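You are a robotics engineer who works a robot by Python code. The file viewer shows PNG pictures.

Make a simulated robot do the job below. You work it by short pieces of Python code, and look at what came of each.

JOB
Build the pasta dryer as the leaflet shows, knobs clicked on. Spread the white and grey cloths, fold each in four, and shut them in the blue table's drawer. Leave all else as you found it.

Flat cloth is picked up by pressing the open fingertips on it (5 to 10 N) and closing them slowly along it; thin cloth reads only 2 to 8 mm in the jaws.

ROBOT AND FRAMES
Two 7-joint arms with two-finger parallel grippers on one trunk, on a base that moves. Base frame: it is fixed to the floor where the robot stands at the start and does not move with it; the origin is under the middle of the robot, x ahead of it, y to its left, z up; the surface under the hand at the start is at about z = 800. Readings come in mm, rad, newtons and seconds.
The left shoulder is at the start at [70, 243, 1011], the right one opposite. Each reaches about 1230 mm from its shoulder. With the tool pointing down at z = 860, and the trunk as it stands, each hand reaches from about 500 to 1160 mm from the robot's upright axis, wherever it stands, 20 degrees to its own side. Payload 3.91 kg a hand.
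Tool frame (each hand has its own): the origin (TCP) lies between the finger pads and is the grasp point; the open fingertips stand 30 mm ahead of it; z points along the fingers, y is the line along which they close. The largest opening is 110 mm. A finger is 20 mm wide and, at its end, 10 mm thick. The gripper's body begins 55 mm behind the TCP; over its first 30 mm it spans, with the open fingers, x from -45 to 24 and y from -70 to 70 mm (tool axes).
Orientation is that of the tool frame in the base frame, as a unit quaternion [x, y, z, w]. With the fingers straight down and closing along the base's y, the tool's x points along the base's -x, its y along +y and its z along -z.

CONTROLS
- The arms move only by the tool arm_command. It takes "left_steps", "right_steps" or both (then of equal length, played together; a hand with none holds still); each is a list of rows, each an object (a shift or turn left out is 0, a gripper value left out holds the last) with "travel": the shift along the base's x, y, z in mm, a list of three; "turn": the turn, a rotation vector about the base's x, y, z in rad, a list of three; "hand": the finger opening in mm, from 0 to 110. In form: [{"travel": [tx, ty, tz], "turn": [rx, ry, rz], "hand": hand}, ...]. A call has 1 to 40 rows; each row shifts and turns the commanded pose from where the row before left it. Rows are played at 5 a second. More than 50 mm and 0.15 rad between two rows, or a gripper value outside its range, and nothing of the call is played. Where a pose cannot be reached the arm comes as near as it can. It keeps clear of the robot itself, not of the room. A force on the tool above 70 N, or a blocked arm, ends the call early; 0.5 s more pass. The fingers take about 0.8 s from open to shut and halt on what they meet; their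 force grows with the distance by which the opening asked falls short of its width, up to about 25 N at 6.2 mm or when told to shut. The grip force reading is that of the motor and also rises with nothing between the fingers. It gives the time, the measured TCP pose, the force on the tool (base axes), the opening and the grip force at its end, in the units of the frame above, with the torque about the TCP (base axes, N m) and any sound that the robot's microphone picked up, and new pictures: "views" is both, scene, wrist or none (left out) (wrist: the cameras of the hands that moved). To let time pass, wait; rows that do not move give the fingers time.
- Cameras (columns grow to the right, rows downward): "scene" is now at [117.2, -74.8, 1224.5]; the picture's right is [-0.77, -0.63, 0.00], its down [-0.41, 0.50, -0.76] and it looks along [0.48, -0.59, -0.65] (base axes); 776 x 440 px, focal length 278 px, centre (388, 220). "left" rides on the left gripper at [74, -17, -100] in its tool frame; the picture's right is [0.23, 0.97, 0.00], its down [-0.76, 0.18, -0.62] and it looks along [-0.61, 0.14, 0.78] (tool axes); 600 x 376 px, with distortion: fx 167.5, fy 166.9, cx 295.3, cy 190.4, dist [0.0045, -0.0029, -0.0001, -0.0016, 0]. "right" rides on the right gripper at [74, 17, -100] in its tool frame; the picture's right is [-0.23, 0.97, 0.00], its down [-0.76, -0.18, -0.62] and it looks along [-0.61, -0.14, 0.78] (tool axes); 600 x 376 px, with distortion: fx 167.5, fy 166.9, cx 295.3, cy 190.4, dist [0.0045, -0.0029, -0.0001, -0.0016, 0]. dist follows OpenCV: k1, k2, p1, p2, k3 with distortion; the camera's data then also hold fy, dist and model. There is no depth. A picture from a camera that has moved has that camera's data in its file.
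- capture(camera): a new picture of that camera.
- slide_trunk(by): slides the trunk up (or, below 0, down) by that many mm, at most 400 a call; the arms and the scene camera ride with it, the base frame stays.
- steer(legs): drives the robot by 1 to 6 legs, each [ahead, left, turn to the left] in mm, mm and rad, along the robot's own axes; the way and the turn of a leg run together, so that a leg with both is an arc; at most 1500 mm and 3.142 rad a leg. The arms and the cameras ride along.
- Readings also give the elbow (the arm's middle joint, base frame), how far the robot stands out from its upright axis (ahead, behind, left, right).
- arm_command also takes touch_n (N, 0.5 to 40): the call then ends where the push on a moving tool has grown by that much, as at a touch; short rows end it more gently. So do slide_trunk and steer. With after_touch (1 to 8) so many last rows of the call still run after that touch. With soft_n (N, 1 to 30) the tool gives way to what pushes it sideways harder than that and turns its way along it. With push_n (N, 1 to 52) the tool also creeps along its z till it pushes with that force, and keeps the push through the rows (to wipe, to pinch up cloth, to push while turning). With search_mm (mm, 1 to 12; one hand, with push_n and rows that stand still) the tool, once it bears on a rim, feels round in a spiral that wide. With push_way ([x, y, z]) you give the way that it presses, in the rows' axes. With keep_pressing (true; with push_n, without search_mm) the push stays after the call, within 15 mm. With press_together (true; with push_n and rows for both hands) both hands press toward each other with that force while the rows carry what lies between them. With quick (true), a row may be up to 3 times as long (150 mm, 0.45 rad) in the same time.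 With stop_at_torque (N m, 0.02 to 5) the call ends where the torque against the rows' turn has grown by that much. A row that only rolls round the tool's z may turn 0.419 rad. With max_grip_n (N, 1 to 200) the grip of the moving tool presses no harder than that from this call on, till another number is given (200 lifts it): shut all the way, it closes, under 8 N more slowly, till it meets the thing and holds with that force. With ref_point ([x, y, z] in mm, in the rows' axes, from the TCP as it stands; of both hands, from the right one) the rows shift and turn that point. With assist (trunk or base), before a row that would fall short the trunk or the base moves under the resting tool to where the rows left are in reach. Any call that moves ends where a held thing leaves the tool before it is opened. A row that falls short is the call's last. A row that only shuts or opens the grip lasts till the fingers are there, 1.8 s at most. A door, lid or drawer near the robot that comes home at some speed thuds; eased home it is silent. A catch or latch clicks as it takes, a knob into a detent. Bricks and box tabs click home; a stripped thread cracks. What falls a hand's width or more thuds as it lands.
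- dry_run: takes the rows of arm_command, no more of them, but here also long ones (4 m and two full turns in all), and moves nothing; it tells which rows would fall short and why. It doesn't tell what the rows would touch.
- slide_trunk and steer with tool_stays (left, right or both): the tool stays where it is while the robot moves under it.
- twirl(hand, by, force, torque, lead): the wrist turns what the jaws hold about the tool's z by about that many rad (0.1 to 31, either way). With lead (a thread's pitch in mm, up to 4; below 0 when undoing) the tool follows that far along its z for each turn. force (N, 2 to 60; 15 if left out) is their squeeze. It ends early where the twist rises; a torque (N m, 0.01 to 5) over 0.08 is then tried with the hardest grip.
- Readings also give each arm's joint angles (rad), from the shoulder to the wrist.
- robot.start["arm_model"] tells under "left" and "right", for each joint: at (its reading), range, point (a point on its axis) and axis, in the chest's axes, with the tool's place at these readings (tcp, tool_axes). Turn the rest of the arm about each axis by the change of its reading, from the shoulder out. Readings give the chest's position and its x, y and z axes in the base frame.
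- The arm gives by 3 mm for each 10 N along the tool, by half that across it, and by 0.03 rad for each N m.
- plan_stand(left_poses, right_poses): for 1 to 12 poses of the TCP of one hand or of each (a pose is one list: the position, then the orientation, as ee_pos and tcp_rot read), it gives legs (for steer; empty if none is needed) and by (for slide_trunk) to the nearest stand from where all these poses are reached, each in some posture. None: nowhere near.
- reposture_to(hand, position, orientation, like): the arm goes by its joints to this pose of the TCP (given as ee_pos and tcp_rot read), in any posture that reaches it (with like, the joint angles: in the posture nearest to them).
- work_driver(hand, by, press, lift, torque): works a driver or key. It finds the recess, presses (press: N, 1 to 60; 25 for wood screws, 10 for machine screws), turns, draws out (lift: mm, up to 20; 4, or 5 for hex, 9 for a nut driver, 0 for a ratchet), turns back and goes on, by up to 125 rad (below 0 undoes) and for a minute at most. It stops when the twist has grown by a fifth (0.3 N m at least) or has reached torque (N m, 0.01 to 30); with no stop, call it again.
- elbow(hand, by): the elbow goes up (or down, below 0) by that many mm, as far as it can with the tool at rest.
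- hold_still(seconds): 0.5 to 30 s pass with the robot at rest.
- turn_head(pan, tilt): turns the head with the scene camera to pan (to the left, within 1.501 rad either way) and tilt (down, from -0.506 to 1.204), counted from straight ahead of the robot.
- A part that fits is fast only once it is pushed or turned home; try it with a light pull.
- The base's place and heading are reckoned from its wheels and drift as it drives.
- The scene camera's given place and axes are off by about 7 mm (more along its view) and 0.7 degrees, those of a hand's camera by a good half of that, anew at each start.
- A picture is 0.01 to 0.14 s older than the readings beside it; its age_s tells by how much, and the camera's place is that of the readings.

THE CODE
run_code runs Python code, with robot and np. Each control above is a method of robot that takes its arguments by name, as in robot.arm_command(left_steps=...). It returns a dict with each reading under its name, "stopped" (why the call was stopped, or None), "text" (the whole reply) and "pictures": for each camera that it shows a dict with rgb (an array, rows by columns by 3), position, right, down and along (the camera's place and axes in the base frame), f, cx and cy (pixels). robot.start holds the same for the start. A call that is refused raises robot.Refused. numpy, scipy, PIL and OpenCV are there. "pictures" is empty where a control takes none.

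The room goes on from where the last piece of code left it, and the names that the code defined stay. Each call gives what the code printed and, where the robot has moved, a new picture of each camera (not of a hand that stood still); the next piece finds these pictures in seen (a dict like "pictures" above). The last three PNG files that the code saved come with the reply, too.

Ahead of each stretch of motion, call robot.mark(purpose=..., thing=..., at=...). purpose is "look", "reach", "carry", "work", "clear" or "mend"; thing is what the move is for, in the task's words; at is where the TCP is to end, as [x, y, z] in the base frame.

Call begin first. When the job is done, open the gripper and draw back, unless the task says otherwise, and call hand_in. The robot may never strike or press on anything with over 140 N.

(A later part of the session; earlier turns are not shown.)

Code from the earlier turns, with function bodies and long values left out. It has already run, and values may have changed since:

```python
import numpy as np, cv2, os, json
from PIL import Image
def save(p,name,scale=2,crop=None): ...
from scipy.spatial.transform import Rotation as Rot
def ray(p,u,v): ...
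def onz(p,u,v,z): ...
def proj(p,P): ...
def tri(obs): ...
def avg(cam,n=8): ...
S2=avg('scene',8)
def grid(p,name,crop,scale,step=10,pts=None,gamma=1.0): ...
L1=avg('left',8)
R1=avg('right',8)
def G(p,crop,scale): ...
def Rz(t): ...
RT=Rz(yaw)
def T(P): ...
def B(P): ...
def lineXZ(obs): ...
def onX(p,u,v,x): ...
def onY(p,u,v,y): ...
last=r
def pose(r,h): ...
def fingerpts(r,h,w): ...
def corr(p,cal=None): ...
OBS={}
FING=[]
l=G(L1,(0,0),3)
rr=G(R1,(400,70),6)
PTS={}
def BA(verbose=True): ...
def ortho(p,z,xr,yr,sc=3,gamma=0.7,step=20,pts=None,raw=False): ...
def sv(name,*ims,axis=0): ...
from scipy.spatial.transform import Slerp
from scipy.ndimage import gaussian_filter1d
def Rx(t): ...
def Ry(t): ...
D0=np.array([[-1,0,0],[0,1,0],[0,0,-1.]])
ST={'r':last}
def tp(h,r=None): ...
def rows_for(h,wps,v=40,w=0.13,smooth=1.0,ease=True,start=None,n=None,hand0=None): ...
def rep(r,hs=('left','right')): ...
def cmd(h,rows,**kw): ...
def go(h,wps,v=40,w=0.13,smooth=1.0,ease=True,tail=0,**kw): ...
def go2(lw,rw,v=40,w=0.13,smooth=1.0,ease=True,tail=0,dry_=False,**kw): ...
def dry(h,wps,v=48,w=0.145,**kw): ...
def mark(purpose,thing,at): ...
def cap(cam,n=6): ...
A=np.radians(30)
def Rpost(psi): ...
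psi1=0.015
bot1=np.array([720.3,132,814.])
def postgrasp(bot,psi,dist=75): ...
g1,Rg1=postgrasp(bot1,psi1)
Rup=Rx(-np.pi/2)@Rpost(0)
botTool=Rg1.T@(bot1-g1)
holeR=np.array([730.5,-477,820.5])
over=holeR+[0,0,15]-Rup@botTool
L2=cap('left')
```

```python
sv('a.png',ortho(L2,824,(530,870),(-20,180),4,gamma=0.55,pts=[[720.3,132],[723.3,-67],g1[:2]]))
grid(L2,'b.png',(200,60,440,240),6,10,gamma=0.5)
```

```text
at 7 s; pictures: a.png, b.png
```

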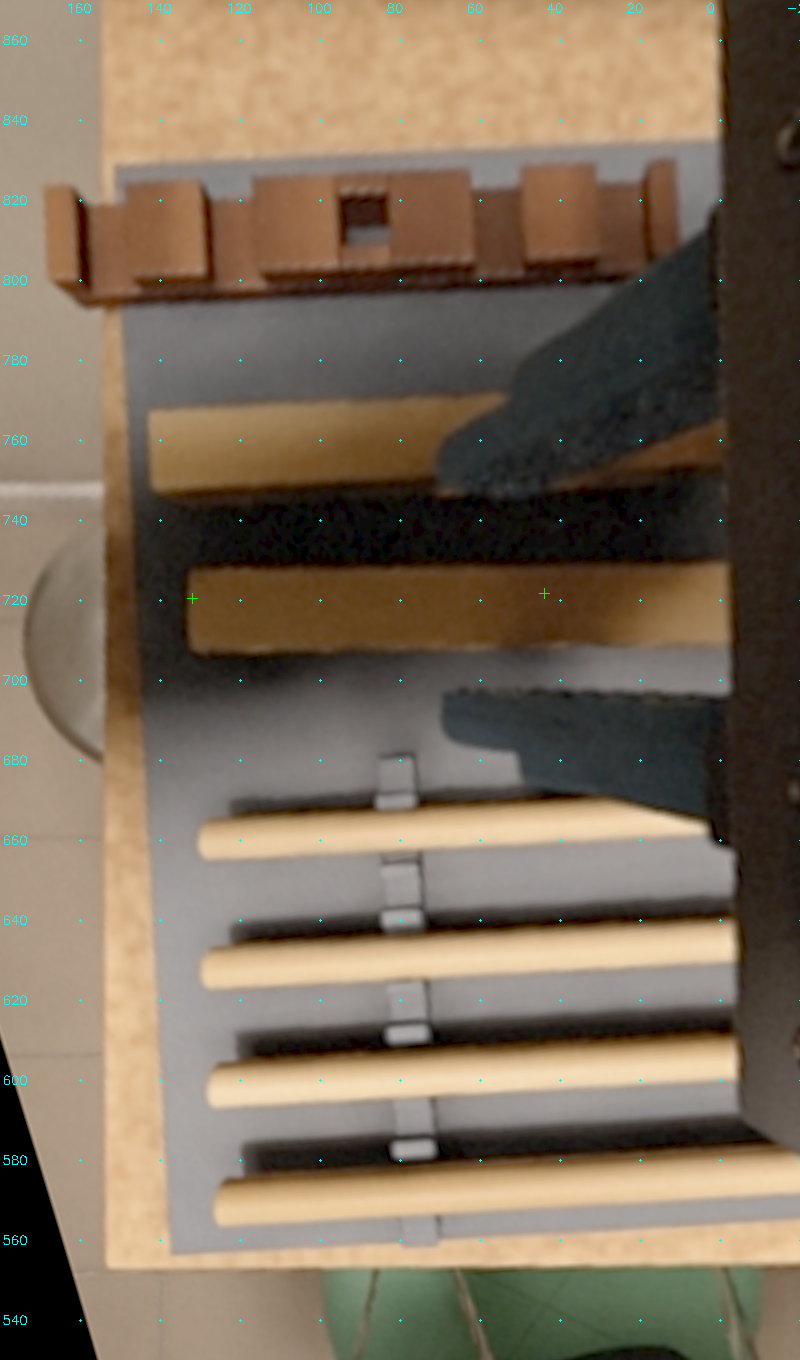

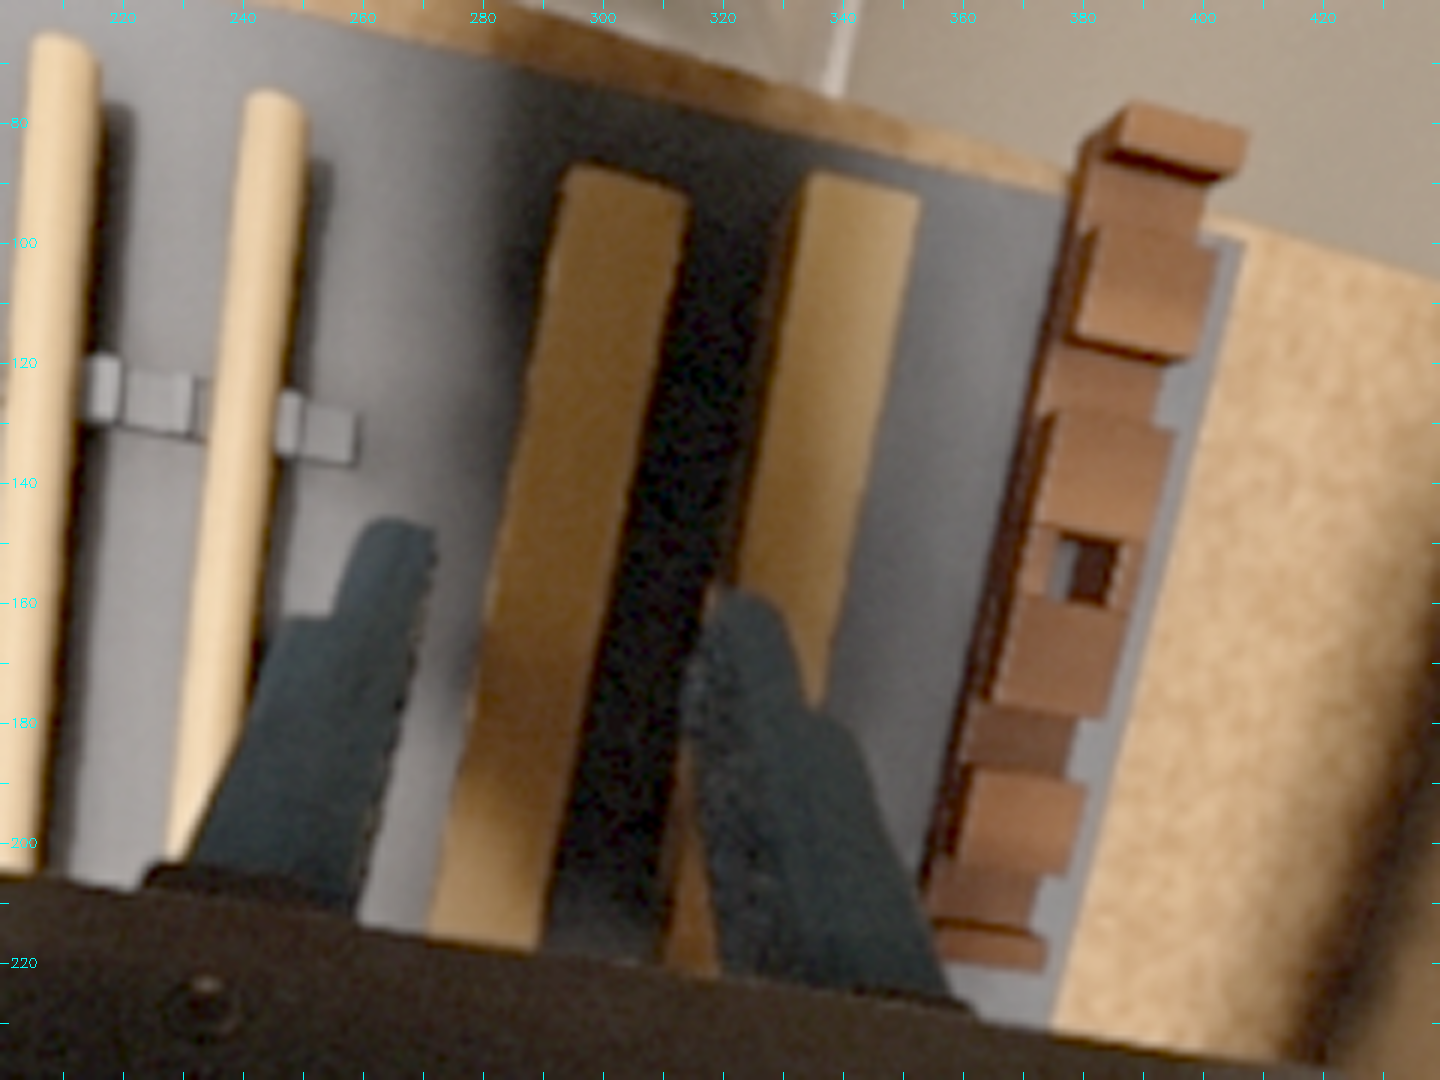

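```python
m=G(L2,(200,60),6)
OBS['p1_nt'].append(m(566,165));OBS['p1_ft'].append(m(692,193))
OBS['p2_nt']=[l(811,516),m(807,170)];OBS['p2_ft']=[l(793,566),m(922,196)]
OBS['cb1_fr']=[l(374,559),m(1041,970)]
OBS['cb1_hole']=[m(1086,570),rr(701,1019)]
OBS['cb1_nl']=[m(1128,99),rr(936,991)]
OBS['rest']=[m(352,465),l(712,195)]
pl,Rl=pose(L2['st'],'left')
FING.append((*m(435,528),pl,Rl,1,-1,39,0));FING.append((*m(712,583),pl,Rl,1,1,39,0));FING.append((*m(684,690),pl,Rl,-1,1,39,0))
BA()
sv('a.png',ortho(L2,824,(690,850),(-20,180),4,gamma=0.55),ortho(L1,824,(690,850),(-20,180),4,gamma=0.55))
```

```text
p1_nt [707.6 131.4 825.5] [-0.3 -0.1] [ 0.4 -0.5] [-0.2 -0.3] [-1.5  0.7] [0.3 0.8]
p1_ft [727.9 133.1 826.6] [-0.2  0.2] [-0.4  0.2] [ 0.  -0.3] [0.4 0.2] [-0.5 -0.6]
p1_nb [708.7 131.  807.7] [-0.   0.1] [ 0.  -0.1]
p1sh [713.5 -66.1 823.9] [0.1 0.9] [0.1 0.5]
p1shf [732.2 -65.1 825. ] [0.  0.4] [0.  0.2]
rod4R [ 674.8 -148.9  819.5] [-0.1  0.3] [-0.  -0.1] [-0.1 -0.4]
rod4L [660.3 130.3 820.7] [ 0.1 -0.2] [0.2 0. ] [ 0.3 -0.1]
rod1R [ 581.9 -152.1  819.2] [-0.4  0. ] [-0.1 -0.2] [ 0.  -0.6]
matFR [ 559.5 -172.2  803.9] [0.2 0.3] [0. 0.] [-0.3 -0.1]
baseFRtop [ 661.  -512.   818.9] [0.1 0. ] [-0.1  0.3] [ 0.2 -0.5]
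baseFRbot [ 656.  -506.9  801.6] [0.1 0.1] [ 0.1 -0.1] [0.2 0.2]
holeR [ 726.1 -474.2  824.3] [0. 0.] [ 0.1 -0.2] [-0.   0.4]
hL [ 516.1 -378.8  717.6] [0.3 0.2] [0.3 0.3]
hR [ 516.3 -482.3  718. ] [-0.3 -0.1] [-0.4 -0.1]
p2_nt [746.7 141.5 825.2] [0.2 0.6] [-0.5  0.3]
p2_ft [767.7 142.8 825.7] [-0. -0.] [ 0. -0.]
cb1_fr [831.2  11.8 822.9] [-0.  -0.2] [ 0.2 -0.1]
cb1_hole [815.5  89.1 824.9] [-0.3 -0.2] [-0.3  0.8]
cb1_nl [802.6 170.5 820.4] [0.2 0.1] [ 0.2 -0.4]
rest [682.4  83.3 790. ] [ 4.7 -0.5] [-0.1 -0.8]
f left [-0.5  0.5]; f left [-0.4 -0.3]; f left [-1.  -0.2]; f left [-1.3  0.1]; f right [ 0.  -0.2]; f right [0.3 0.2]; f right [-0.1  0.2]; f right [-0.2 -0.4]; f scene [0.7 0.1]; f scene [ 0.2 -0.4]; f scene [-0.3 -0.3]; f scene [-0.5 -0.4]; f scene [0.6 0.1]; f left [ 1.4 -0.4]; f left [2.  0.3]; f left [0.4 0.4]; 
scene [-1.9 -2.9 -6.8] [0.29, -0.74, 0.13]
left [1.9 3.5 1.7] [0.05, -0.23, 0.29]
right [ 4.1 -0.3  1.2] [-0.23, 0.62, -0.04]
g [-0.6  0.7  0.2]
at 7 s; pictures: a.png
```

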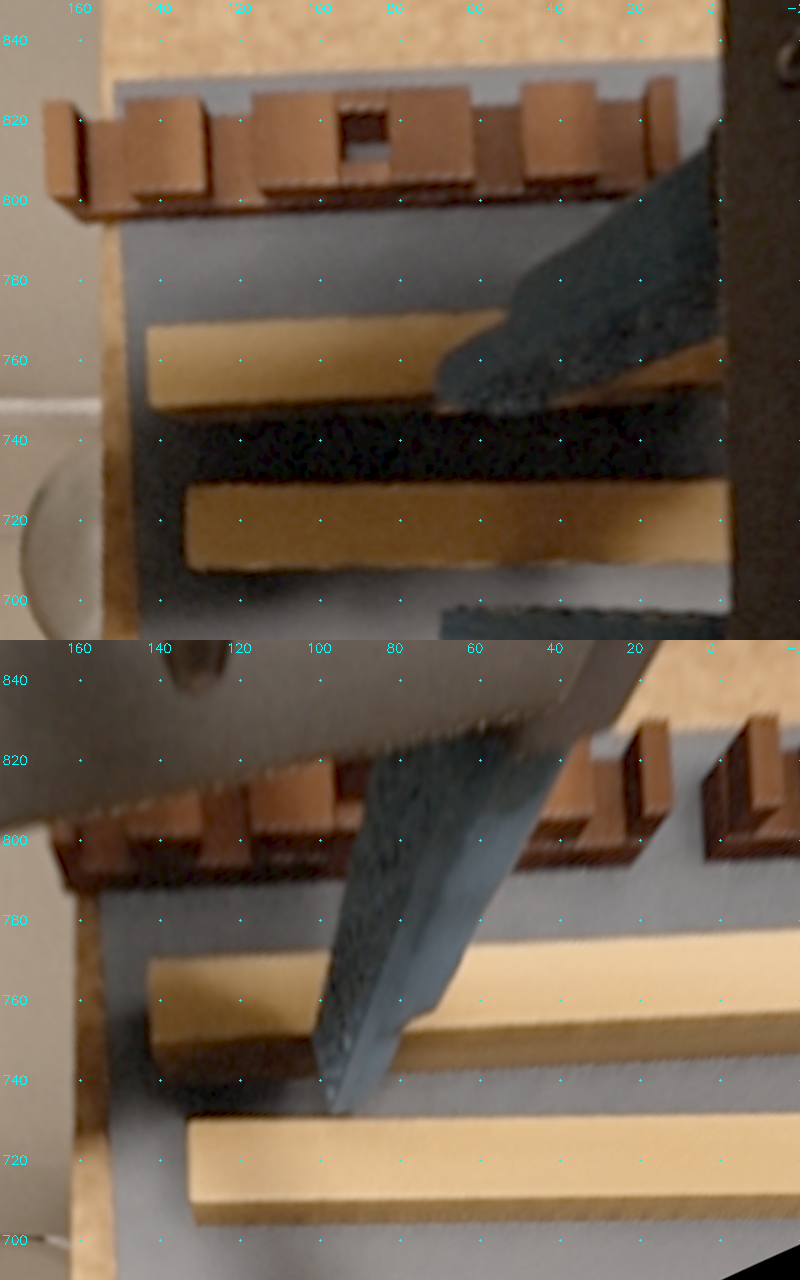

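```python
del OBS['rest']
bot1=np.array([718.8,132.5,815.]);psi1=0.015
g1,Rg1=postgrasp(bot1,psi1)
mark('reach','first post',g1)
r=go('left',[(g1+[0,0,22],Rg1,30),(g1,Rg1,30)],v=20,smooth=0)
```

```text
left T [719.6  43.3 839.4] z [-0.011, 0.5, -0.866] y [1.0, 0.016, -0.004] F [-0.5 -0.9  3.1] Tq [-0.02, 0.01, 0.03] w 30.0 gf 0.0 elb [ 514.  385. 1162.] q [1.88, 0.08, -1.92, 1.64, 1.7, -1.73, -0.32]
t 8.6 stopped None ["left joints allow a turn about the tool's z of: [2.618, -3.491]"]
at 9 s; pictures: scene, left
```

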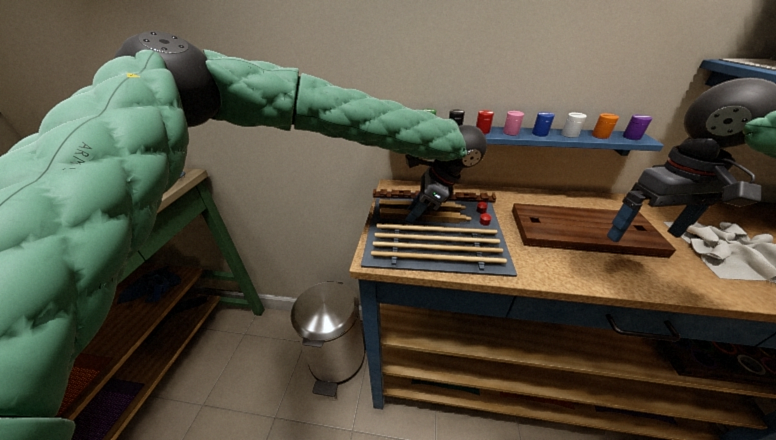

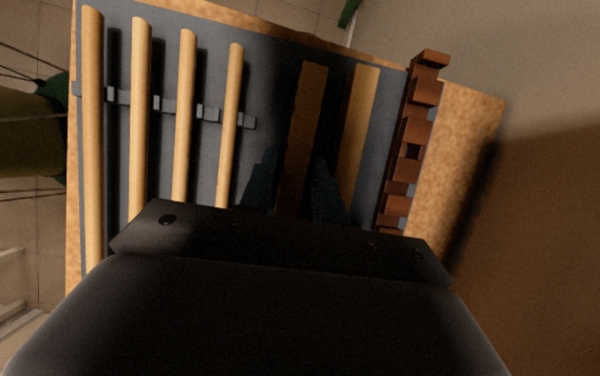

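```python
L3=cap('left')
r=cmd('left',[{'travel':[0,0,1.5],'hand':0},{},{},{}])
L4=cap('left')
grid(L3,'a.png',(200,30,470,240),5,10,gamma=0.45)
grid(L4,'b.png',(200,30,470,240),5,10,gamma=0.45)
```

```text
left T [719.8  43.8 839.6] z [-0.013, 0.501, -0.865] y [1.0, 0.018, -0.005] F [ 0.3 -0.  -0.1] Tq [0.01, 0.02, 0.05] w 19.0 gf 24.9 elb [ 514.  385. 1162.] q [1.88, 0.08, -1.92, 1.64, 1.7, -1.74, -0.32]
t 9.5 stopped None ["left joints allow a turn about the tool's z of: [2.618, -3.491]"]
at 10 s; pictures: scene, left, a.png, b.png
```

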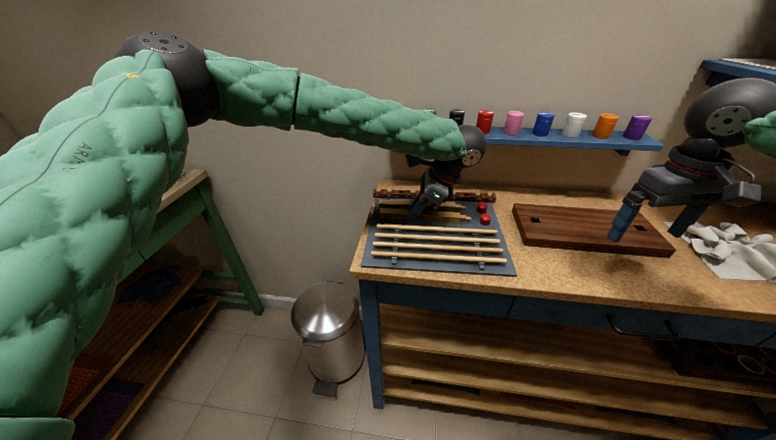

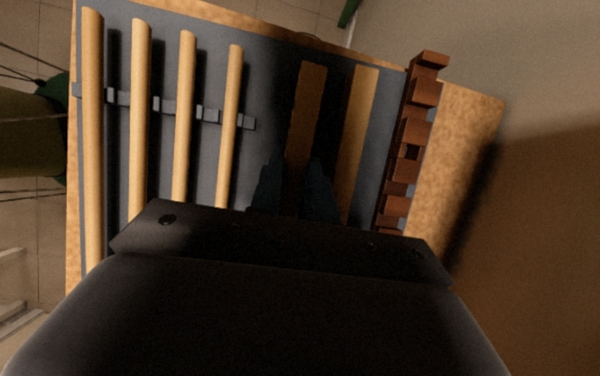

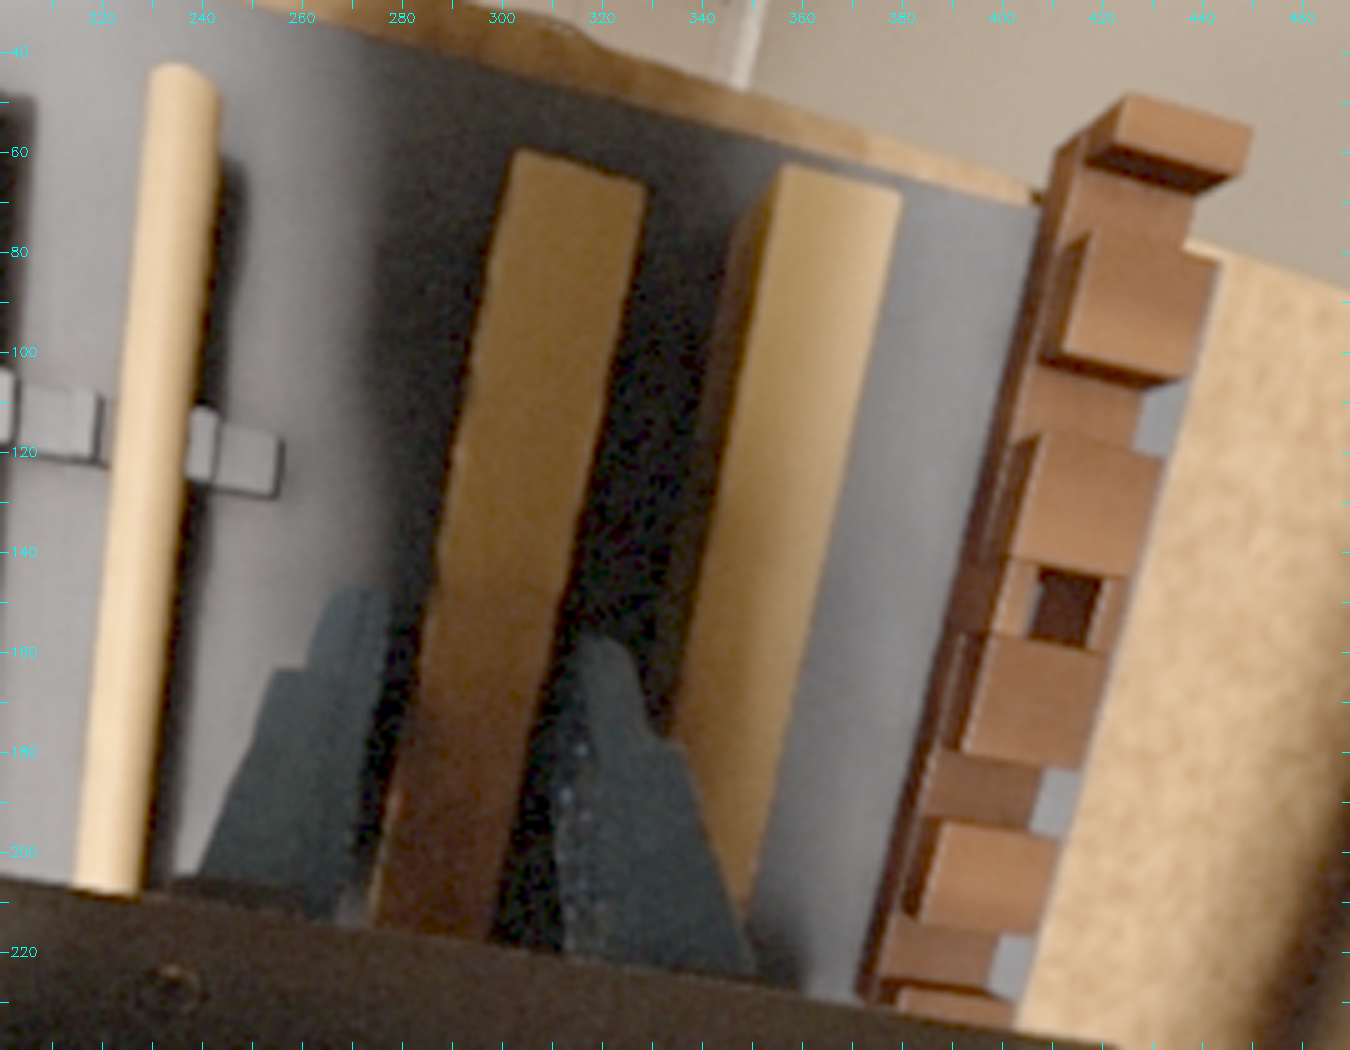

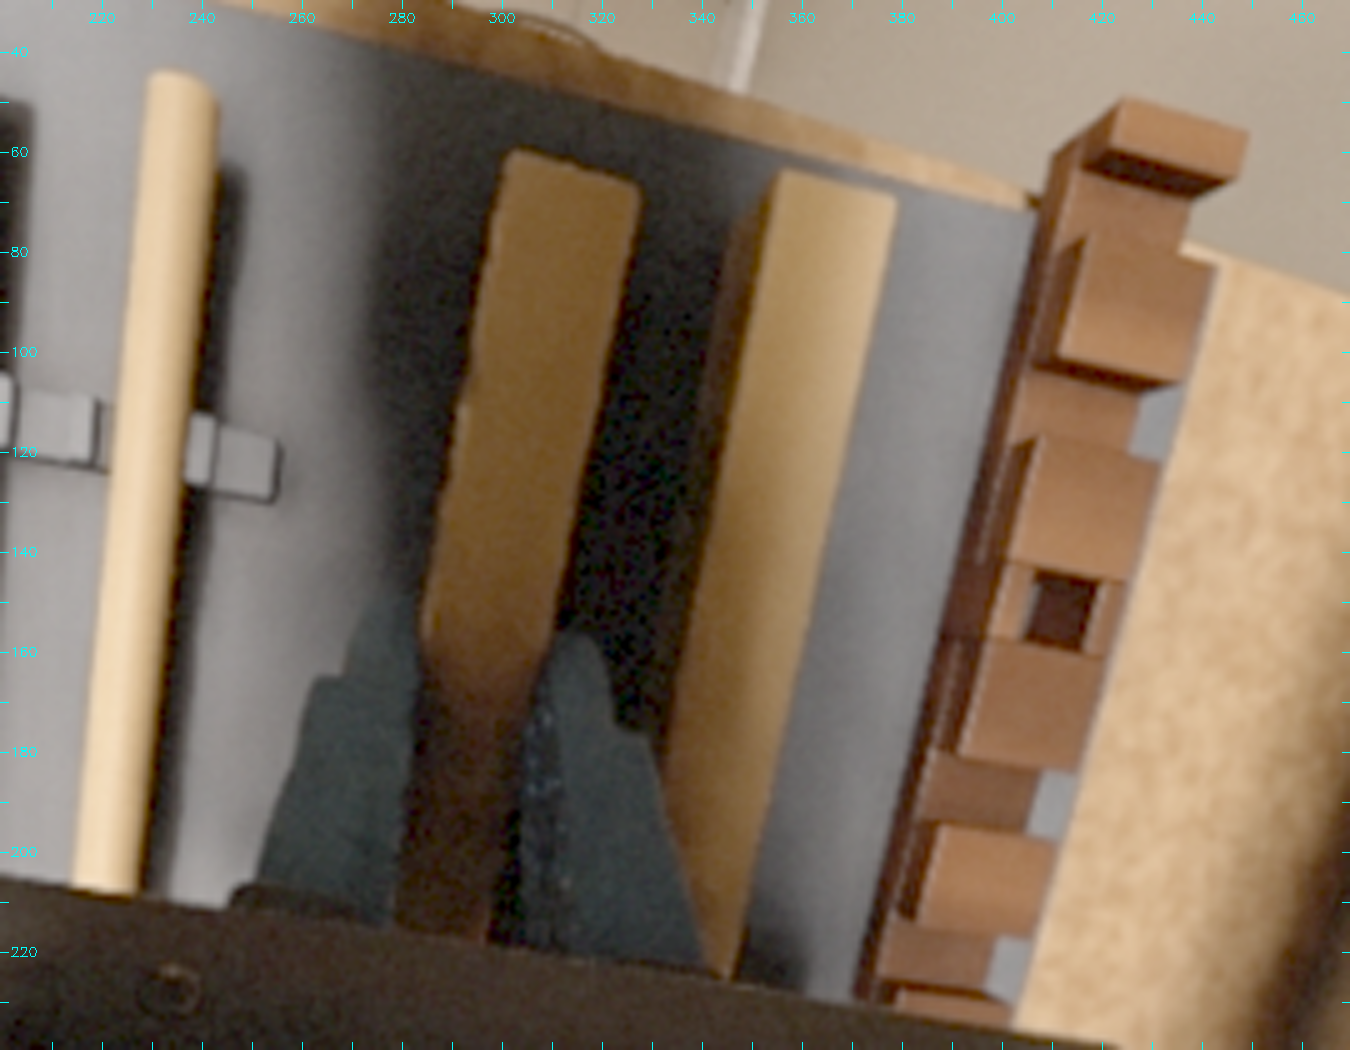

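```python
m=G(L3,(200,30),5)
OBS['p1_nt'].append(m(516,148));OBS['p1_ft'].append(m(649,185))
OBS['p2_nt'].append(m(783,163));OBS['p2_ft'].append(m(903,194))
OBS['cb1_nl'].append(m(1127,93));OBS['cb1_hole'].append(m(1061,603))
m2=G(L2,(200,60),6)
OBS['cb1_fl']=[m(1255,127),m2(1249,131)]
OBS['rest']=[m(279,496),m2(355,466)]
BA()
pg,Rg=tp('left')
for n in('p1_nt','p1_ft'): print(PTS[n])
m4=G(L4,(200,30),5)
for z in(826,828):
    print(z,T(onz(corr(L4),*m4(508,147)[1:],z)),T(onz(corr(L4),*m4(642,186)[1:],z)))
```

```text
p1_nt [707.9 131.4 825.4] [-0.1  0. ] [ 0.7 -0.4] [-0.2 -0.4] [-1.8  0.6] [0.8 0.3] [-0.3  0.6]
p1_ft [728.2 132.7 825.9] [-0.6 -0.1] [-0.8  0.1] [ 0.1 -0.2] [0.5 0.3] [-0.1 -0.2] [-0.  -0.9]
p1_nb [709.1 131.  807.2] [-0.  0.] [ 0.  -0.1]
p1sh [713.7 -66.2 823.6] [0.1 0.9] [0.1 0.5]
p1shf [732.4 -65.3 824.6] [0.  0.4] [0.  0.2]
rod4R [ 674.9 -149.1  819.2] [-0.1  0.3] [-0.  -0.1] [-0.1 -0.5]
rod4L [660.8 130.1 820.2] [ 0.2 -0.1] [0.2 0. ] [ 0.3 -0.1]
rod1R [ 582.1 -152.2  818.9] [-0.4  0. ] [-0.1 -0.3] [-0.  -0.6]
matFR [ 559.6 -172.3  803.6] [0.2 0.3] [0. 0.] [-0.3 -0.1]
baseFRtop [ 660.8 -511.9  818.8] [0.1 0. ] [-0.1  0.3] [ 0.2 -0.5]
baseFRbot [ 655.9 -506.8  801.6] [0.1 0.1] [ 0.1 -0.1] [0.2 0.1]
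holeR [ 725.9 -474.2  824.2] [0. 0.] [ 0.1 -0.2] [-0.1  0.4]
hL [ 516.1 -378.8  717.4] [0.3 0.2] [0.3 0.3]
hR [ 516.3 -482.3  717.9] [-0.3 -0.1] [-0.4 -0.1]
p2_nt [747.5 141.6 824.3] [0.1 0.8] [0.4 0.4] [-0.9 -0.2]
p2_ft [768.1 142.8 824.6] [-0.  -0.4] [0.3 0.3] [-0.  -0.3]
cb1_fr [833.   11.4 820.9] [-0.1 -0.3] [ 0.4 -0.2]
cb1_hole [815.6  89.4 824. ] [-0.5 -0.4] [-0.3  0.6] [0.2 0.2]
cb1_nl [802.9 170.1 820.3] [0.7 0.3] [ 0.2 -0.2] [-0.4 -0.1]
cb1_fl [823.7 168.6 824.5] [-0.1 -0.2] [0.1 0.2]
rest [679.3  80.  799.2] [-0.2  0.1] [ 0.2 -0.1]
f left [-0.5  0.4]; f left [-0.4 -0.4]; f left [-0.7 -0.1]; f left [-1.1  0.1]; f right [ 0.1 -0.2]; f right [0.3 0.2]; f right [-0.1  0.2]; f right [-0.2 -0.4]; f scene [0.7 0.1]; f scene [ 0.1 -0.5]; f scene [-0.2 -0.3]; f scene [-0.5 -0.4]; f scene [0.6 0.1]; f left [ 1.7 -0.4]; f left [2.3 0.3]; f left [0.6 0.4]; 
scene [-2.  -2.9 -6.4] [0.29, -0.72, 0.13]
left [0.9 2.6 2.2] [-0.23, 0.06, 0.24]
right [ 4.2 -0.3  1.5] [-0.21, 0.6, -0.03]
g [-0.6  0.6  0.3]
[707.9 131.4 825.4]
[728.2 132.7 825.9]
826 [707.  132.1 826. ] [727.6 132.5 826. ]
828 [707. 131. 828.] [727.2 131.4 828. ]
at 10 s; pictures: none, as the robot has not moved
```

```python
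pg,Rg=tp('left')
zt_=Rg[:,2];yt=Rg[:,1]
ax=np.cross([0,0,1.],yt);ax/=np.linalg.norm(ax)   # toward foot
botW=pg+ax*(131.8-pg[1])/ax[1];botW[2]=817.0
botTool=Rg.T@(botW-pg);botTool[1]=0
axTool=Rg.T@ax;print(botTool,axTool.round(3).tolist())
def upright(axTool,psi=0):
    Mt=np.stack([axTool,[0,1,0],np.cross(axTool,[0,1,0])],1)
    Mw=np.stack([[0,0,-1],[1,0,0],np.cross([0,0,-1],[1,0,0])],1)
    return Rz(psi)@Mw@Mt.T
Rup=upright(axTool);print(Rup.round(3).tolist())
holeR=np.array([730,-476,821.]);
over=holeR+[0,0,12]-Rup@botTool;print(over)
mark('carry','first post',over-[0,0,30])
r=go('left',[(pg+[0,0,70],Rg),([728,-120,965],Rx(-0.6)@Rg),(over+[0,40,35],Rup),(over,Rup)],tail=1)
L5=cap('left');R5=cap('right');S5=cap('scene')
```

```text
[64.8  0.  63.7] [0.865, 0.0, 0.501]
[[0.0, 1.0, 0.0], [0.501, 0.0, -0.865], [-0.865, -0.0, -0.501]]
[ 730.  -453.4  921. ]
left T [ 730.  -453.5  920.9] z [0.009, -0.863, -0.505] y [1.0, 0.009, 0.002] F [-0.5  0.6 -0.3] Tq [0.01, -0.04, 0.06] w 19.0 gf 25.3 elb [545. 180. 953.] q [1.44, -0.3, -1.4, 1.24, 1.74, -0.73, -0.42]
t 13.6 stopped None ["left joints allow a turn about the tool's z of: [2.443, -4.014]"]
at 14 s; pictures: scene, left
```

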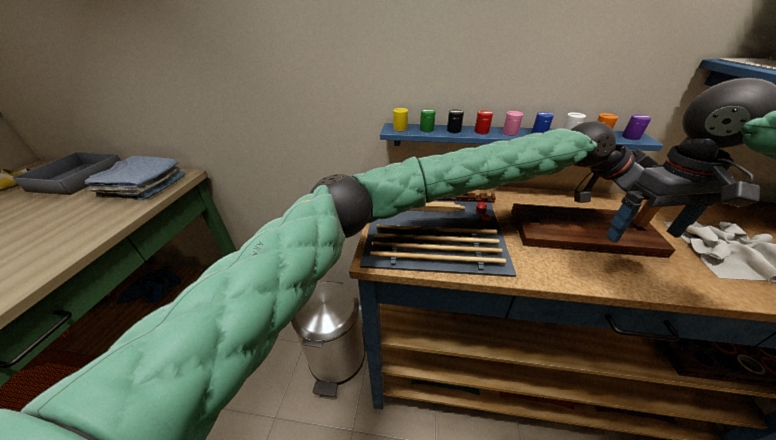

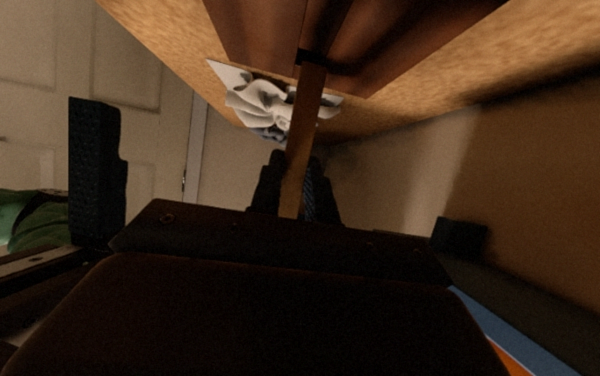

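```python
def sq(c,h,z=None,psi=0):
    c=np.array(c,float).copy()
    if z is not None:c[2]=z
    return np.array([c+Rz(psi)@np.array([a*h,b*h,0]) for a,b in((1,1),(1,-1),(-1,-1),(-1,1))])
def pj(p,P): return proj(corr(p),B(P))
p,R=tp('left');foot=p+R@botTool;print(foot)
P=np.concatenate([sq(foot,10),sq(holeR,10.3)])
grid(L5,'a.png',(270,20,360,100),12,5,pts=pj(L5,P),gamma=0.4)
grid(R5,'b.png',(200,180,280,245),14,5,pts=pj(R5,P),gamma=0.45)
grid(S5,'c.png',(615,195,680,250),16,5,pts=pj(S5,P),gamma=0.5)
```

```text
[ 730.4 -475.7  832.8]
at 14 s; pictures: a.png, b.png, c.png
```

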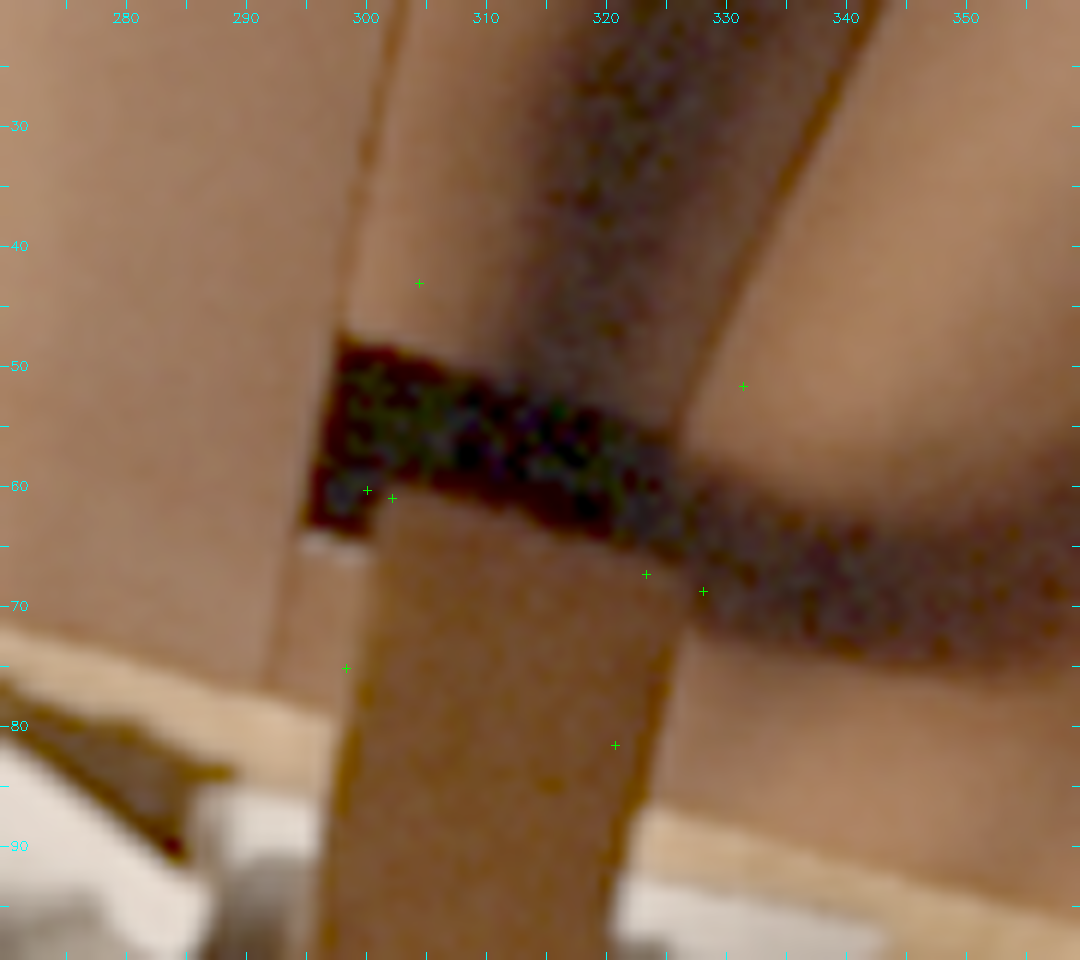

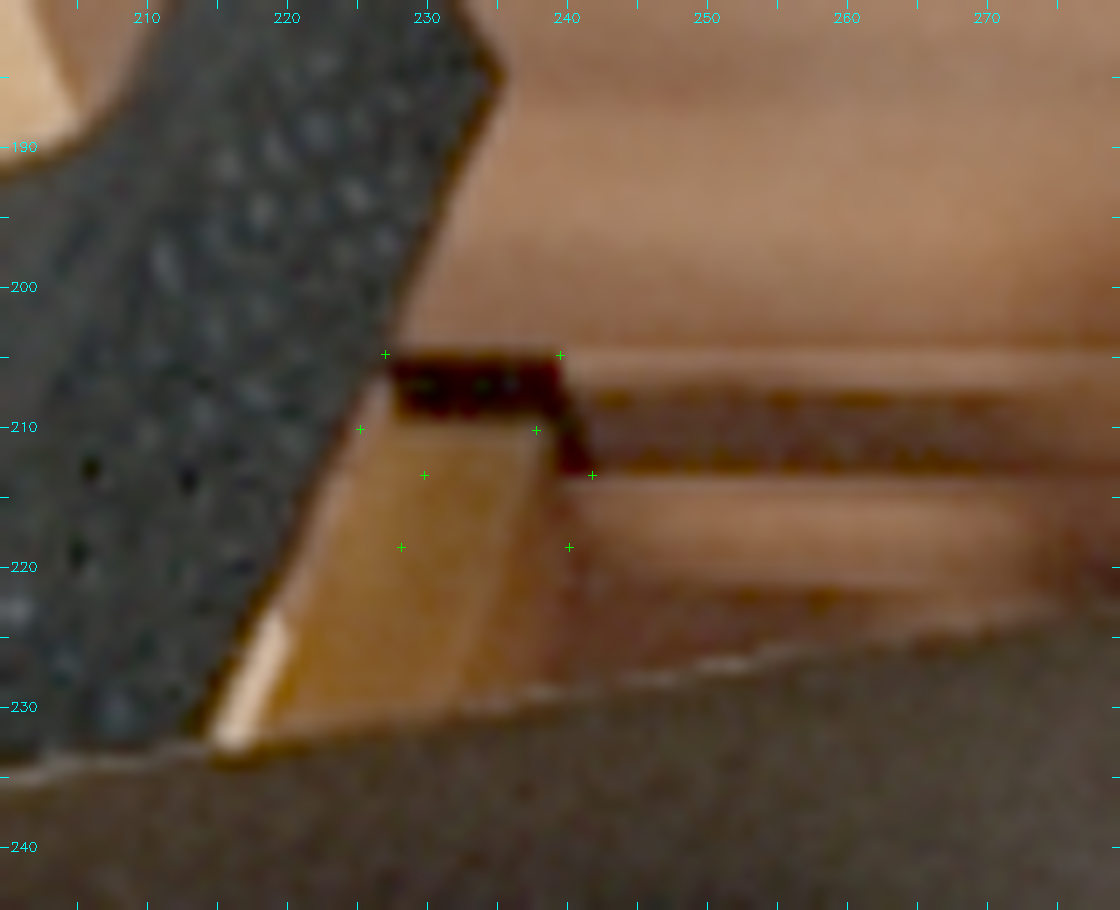

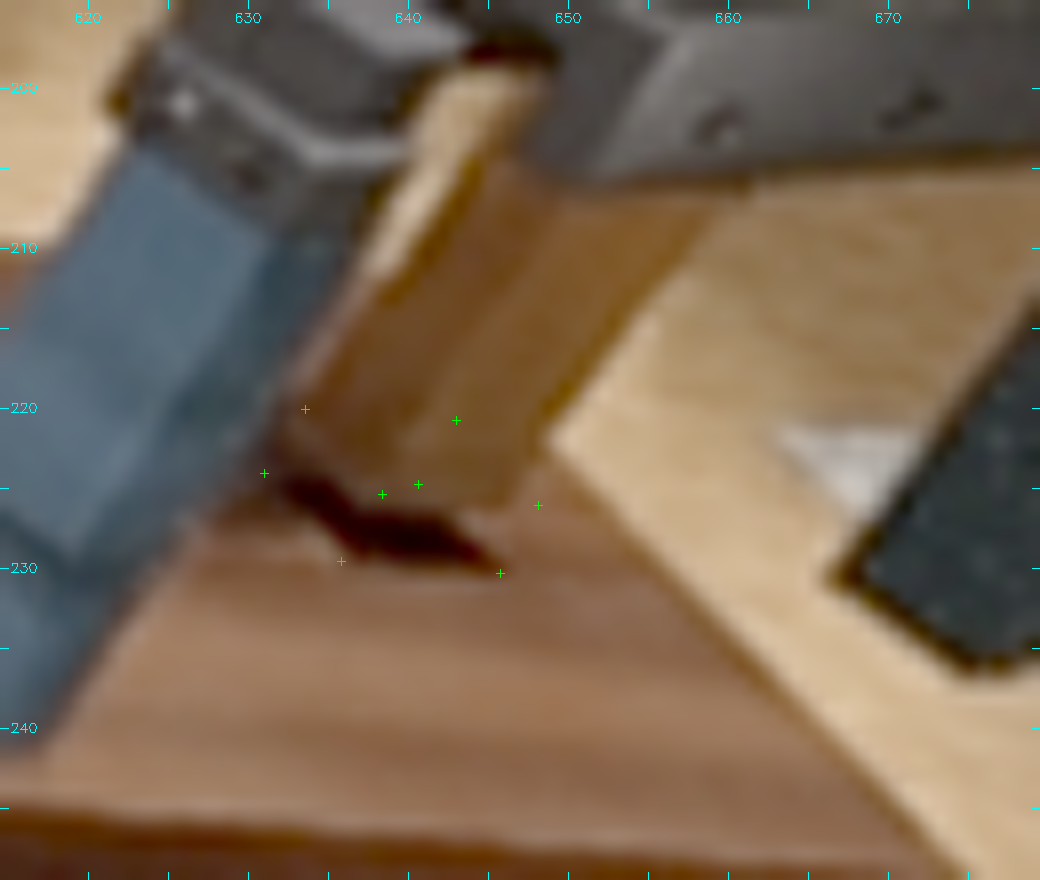

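```python
a=G(L5,(270,20),12);b=G(R5,(200,180),14);c=G(S5,(615,195),16)
OBS.pop('rest',None);OBS.pop('holeR',None)
OBS.update(hR_nl=[a(343,335),b(558,353),c(350,562)],hR_fl=[a(680,435),b(591,474)],hR_nr=[a(303,532),b(390,353),c(498,570)],
 f_nl=[a(385,482),b(546,421),c(385,505)])
BA()
for k in('hR_nl','hR_fl','hR_nr','f_nl'): print(k,PTS[k])
print(sq(foot,10))
```

```text
p1_nt [707.8 131.3 826. ] [-0.1  0. ] [ 0.7 -0.5] [-0.2 -0.3] [-1.9  0.6] [0.8 0.3] [-0.3  0.6]
p1_ft [728.2 132.6 826.5] [-0.6 -0.1] [-0.8  0.1] [ 0.2 -0.1] [0.5 0.2] [-0.1 -0.2] [-0.1 -0.9]
p1_nb [709.  130.9 807.9] [-0.  0.] [ 0.  -0.1]
p1sh [713.6 -66.2 824.3] [0.1 0.9] [0.1 0.5]
p1shf [732.4 -65.3 825.4] [0.  0.4] [0.  0.3]
rod4R [ 674.9 -149.1  820. ] [-0.1  0.4] [-0. -0.] [-0.1 -0.4]
rod4L [660.6 130.  820.9] [ 0.3 -0.1] [0.2 0. ] [ 0.3 -0.2]
rod1R [ 582.1 -152.2  819.6] [-0.4  0. ] [-0.1 -0.2] [-0.  -0.6]
matFR [ 559.6 -172.3  804.3] [0.2 0.3] [0. 0.] [-0.3 -0.1]
baseFRtop [ 660.5 -511.6  820. ] [0.1 0. ] [-0.1  0.3] [ 0.2 -0.5]
baseFRbot [ 655.5 -506.6  802.7] [0.1 0.1] [ 0.1 -0.1] [0.2 0.2]
hL [ 516.1 -378.8  718.1] [0.3 0.2] [0.3 0.3]
hR [ 516.3 -482.3  718.6] [-0.3 -0.1] [-0.4 -0.1]
p2_nt [747.5 141.5 825. ] [0.1 0.8] [0.4 0.4] [-1.  -0.1]
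p2_ft [768.2 142.7 825.2] [-0.  -0.4] [0.3 0.3] [-0.  -0.3]
cb1_fr [832.9  11.3 821.8] [-0.1 -0.3] [ 0.4 -0.2]
cb1_hole [815.6  89.2 824.8] [-0.5 -0.4] [-0.3  0.6] [0.2 0.2]
cb1_nl [802.9 170.  821.1] [0.8 0.3] [ 0.2 -0.2] [-0.4 -0.1]
cb1_fl [823.6 168.4 825.3] [-0.1 -0.2] [0.1 0.2]
hR_nl [ 715.6 -464.   825.6] [ 0.  -0.1] [0.2 0. ] [ 0.5 -0.2]
hR_fl [ 736.8 -464.5  825. ] [-0. -0.] [-0.1  0.1]
hR_nr [ 715.7 -483.2  826. ] [ 0.  -0.2] [0.2 0.2] [ 0.6 -0.2]
f_nl [ 719.7 -465.2  832.2] [-0.   0.1] [-0.2 -0.2] [-0.6  0. ]
f left [-0.4  0.4]; f left [-0.3 -0.4]; f left [-0.8 -0. ]; f left [-1.2  0.1]; f right [ 0.  -0.2]; f right [0.3 0.2]; f right [-0.1  0.1]; f right [-0.2 -0.4]; f scene [0.7 0.2]; f scene [ 0.1 -0.3]; f scene [-0.4 -0.3]; f scene [-0.6 -0.3]; f scene [0.5 0.1]; f left [ 1.7 -0.4]; f left [2.3 0.4]; f left [0.6 0.4]; 
scene [-2.4 -2.6 -6.9] [0.37, -0.69, 0.12]
left [1.  3.  1.4] [-0.2, 0.05, 0.21]
right [ 4.2 -0.1  0.9] [-0.24, 0.59, -0.03]
g [-0.6  0.7 -0.2]
hR_nl [ 715.6 -464.   825.6]
hR_fl [ 736.8 -464.5  825. ]
hR_nr [ 715.7 -483.2  826. ]
f_nl [ 719.7 -465.2  832.2]
[[ 740.4 -465.7  832.8]
 [ 740.4 -485.7  832.8]
 [ 720.4 -485.7  832.8]
 [ 720.4 -465.7  832.8]]
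at 14 s; pictures: none, as the robot has not moved
```

```python
print(onY(corr(L5),*a(385,482)[1:],-465.2),onY(corr(L5),*a(685,570)[1:],-465.2))
p,R=tp('left')
r=go('left',[(p+[-3.7,0.9,-4.5],Rup)],tail=1)
L6=cap('left');R6=cap('right')
holeR=np.array([726.2,-474.3,825.5])
p,R=tp('left');foot=p+R@botTool;print(foot)
P=np.concatenate([sq(foot,10),sq(holeR,10.5)])
grid(L6,'a.png',(270,20,360,100),12,5,gamma=0.4)
grid(R6,'b.png',(200,180,280,245),14,5,gamma=0.45)
```

```text
[ 719.7 -465.2  832.1] [ 739.  -465.2  831.9]
left T [ 726.2 -452.8  916.6] z [-0.004, -0.868, -0.496] y [1.0, -0.006, 0.003] F [-0.5  0.7 -0.2] Tq [-0.01, -0.04, 0.06] w 19.0 gf 25.1 elb [544. 180. 945.] q [1.43, -0.3, -1.39, 1.25, 1.75, -0.73, -0.44]
t 14.2 stopped None ["left joints allow a turn about the tool's z of: [2.443, -4.014]"]
[ 726.3 -476.   828.8]
at 14 s; pictures: scene, left, a.png, b.png
```

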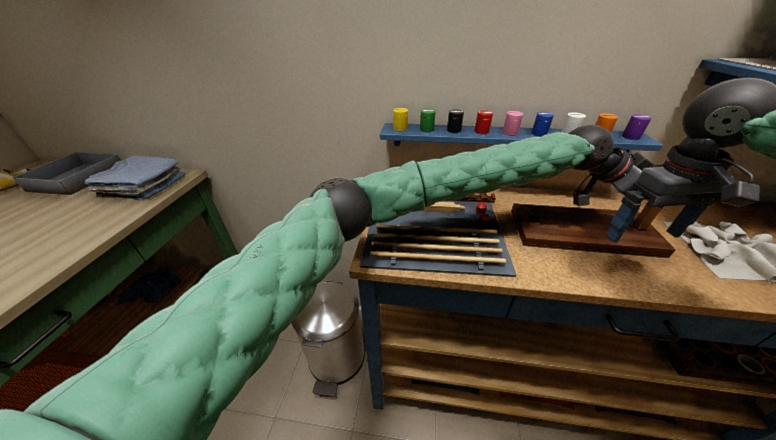

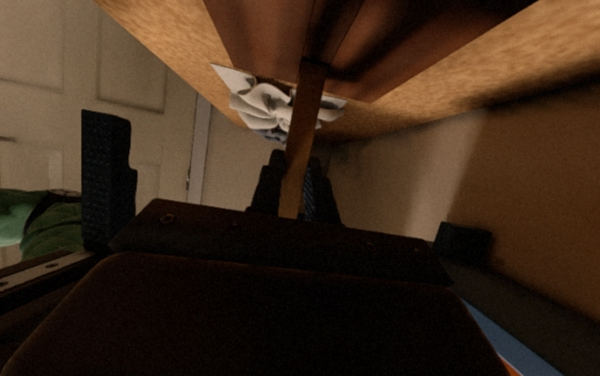

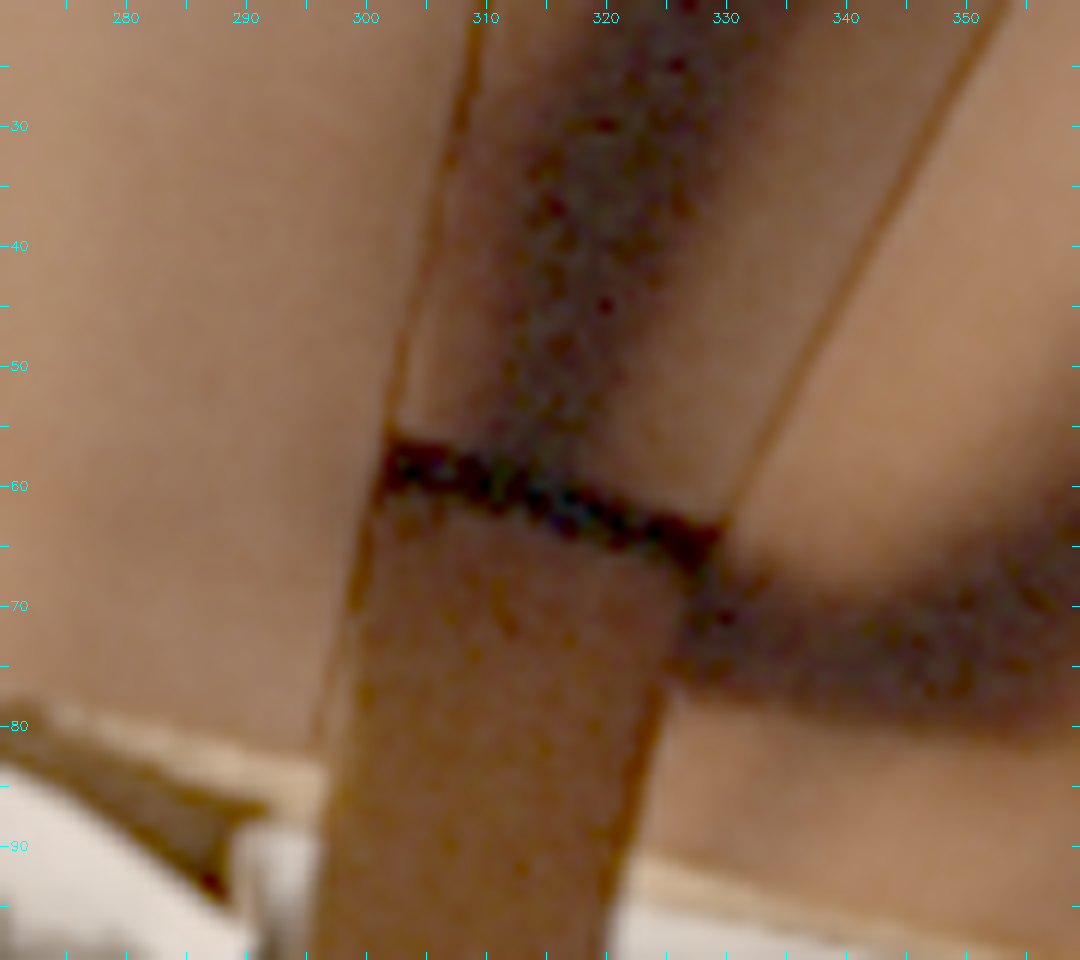

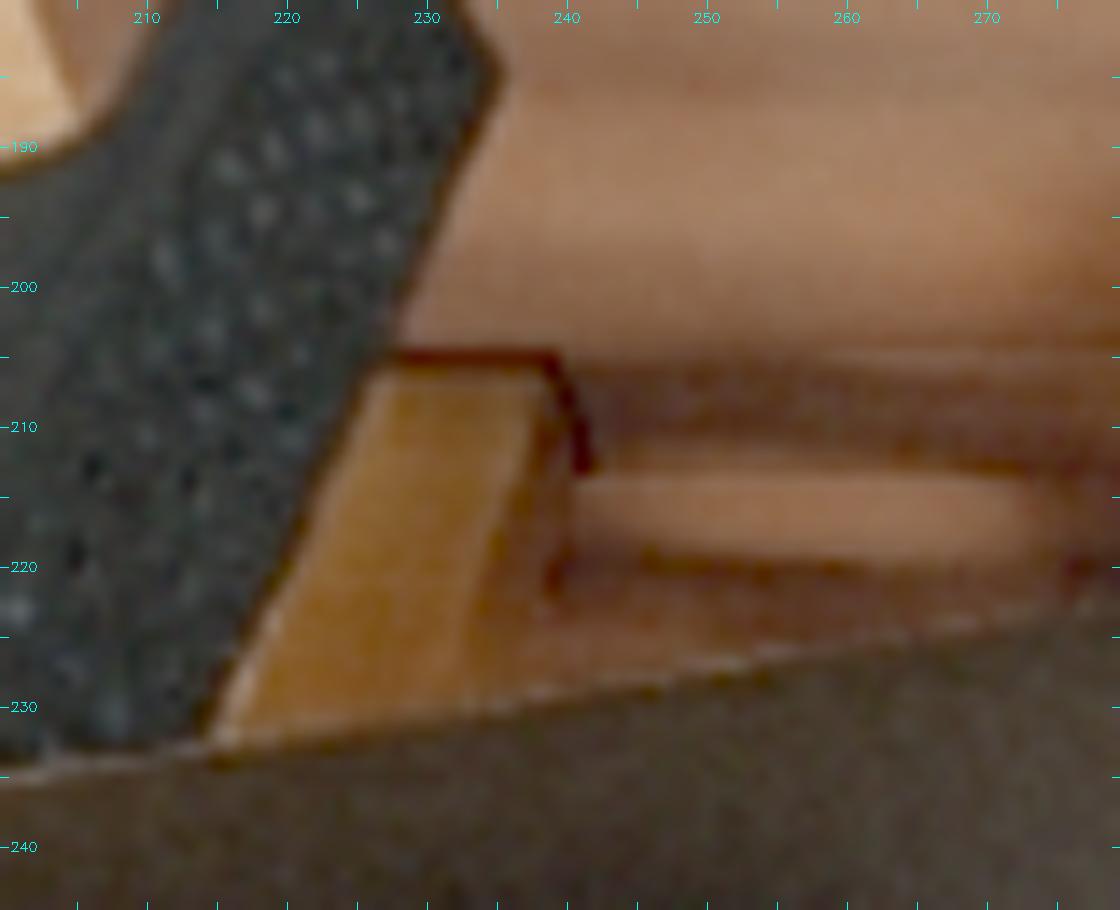

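```python
def rel(h,steps,**kw):
    rows=[]
    for s_ in steps:
        if isinstance(s_,dict):
            d=dict(s_)
            if 'travel' in d: d['travel']=[float(x) for x in B(d['travel'])]
            if 'turn' in d: d['turn']=[float(x) for x in B(d['turn'])]
            rows.append(d)
        else: rows.append({'travel':[float(x) for x in B(s_)]})
    return cmd(h,rows,**kw)
mark('work','first post',[726.2,-452,895])
r=rel('left',[[0.2,0.8,-1.5]]+[[0,0,-3]]*9,touch_n=7)
p,R=tp('left');print(p+R@botTool)
```

```text
left T [ 726.9 -452.3  896.6] z [-0.003, -0.87, -0.492] y [1.0, -0.004, 0.002] F [-0.2 -1.6  0.8] Tq [-0.12, -0.04, 0.07] w 19.0 gf 25.1 elb [542. 182. 930.] q [1.4, -0.3, -1.4, 1.25, 1.73, -0.72, -0.46]
t 16.6 stopped stopped in row 10 (left hand): the force on the tool changed by as much as was asked; the commanded pose now lies on the row's line, as far along as the tool got ["left joints allow a turn about the tool's z of: [2.443, -4.014]", "stopped in row 10 (left hand): the force on the tool changed by as much as was asked; the commanded pose now lies on the row's line, as far along as the tool got"]
[ 727.  -475.8  808.8]
at 17 s; pictures: scene, left
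```

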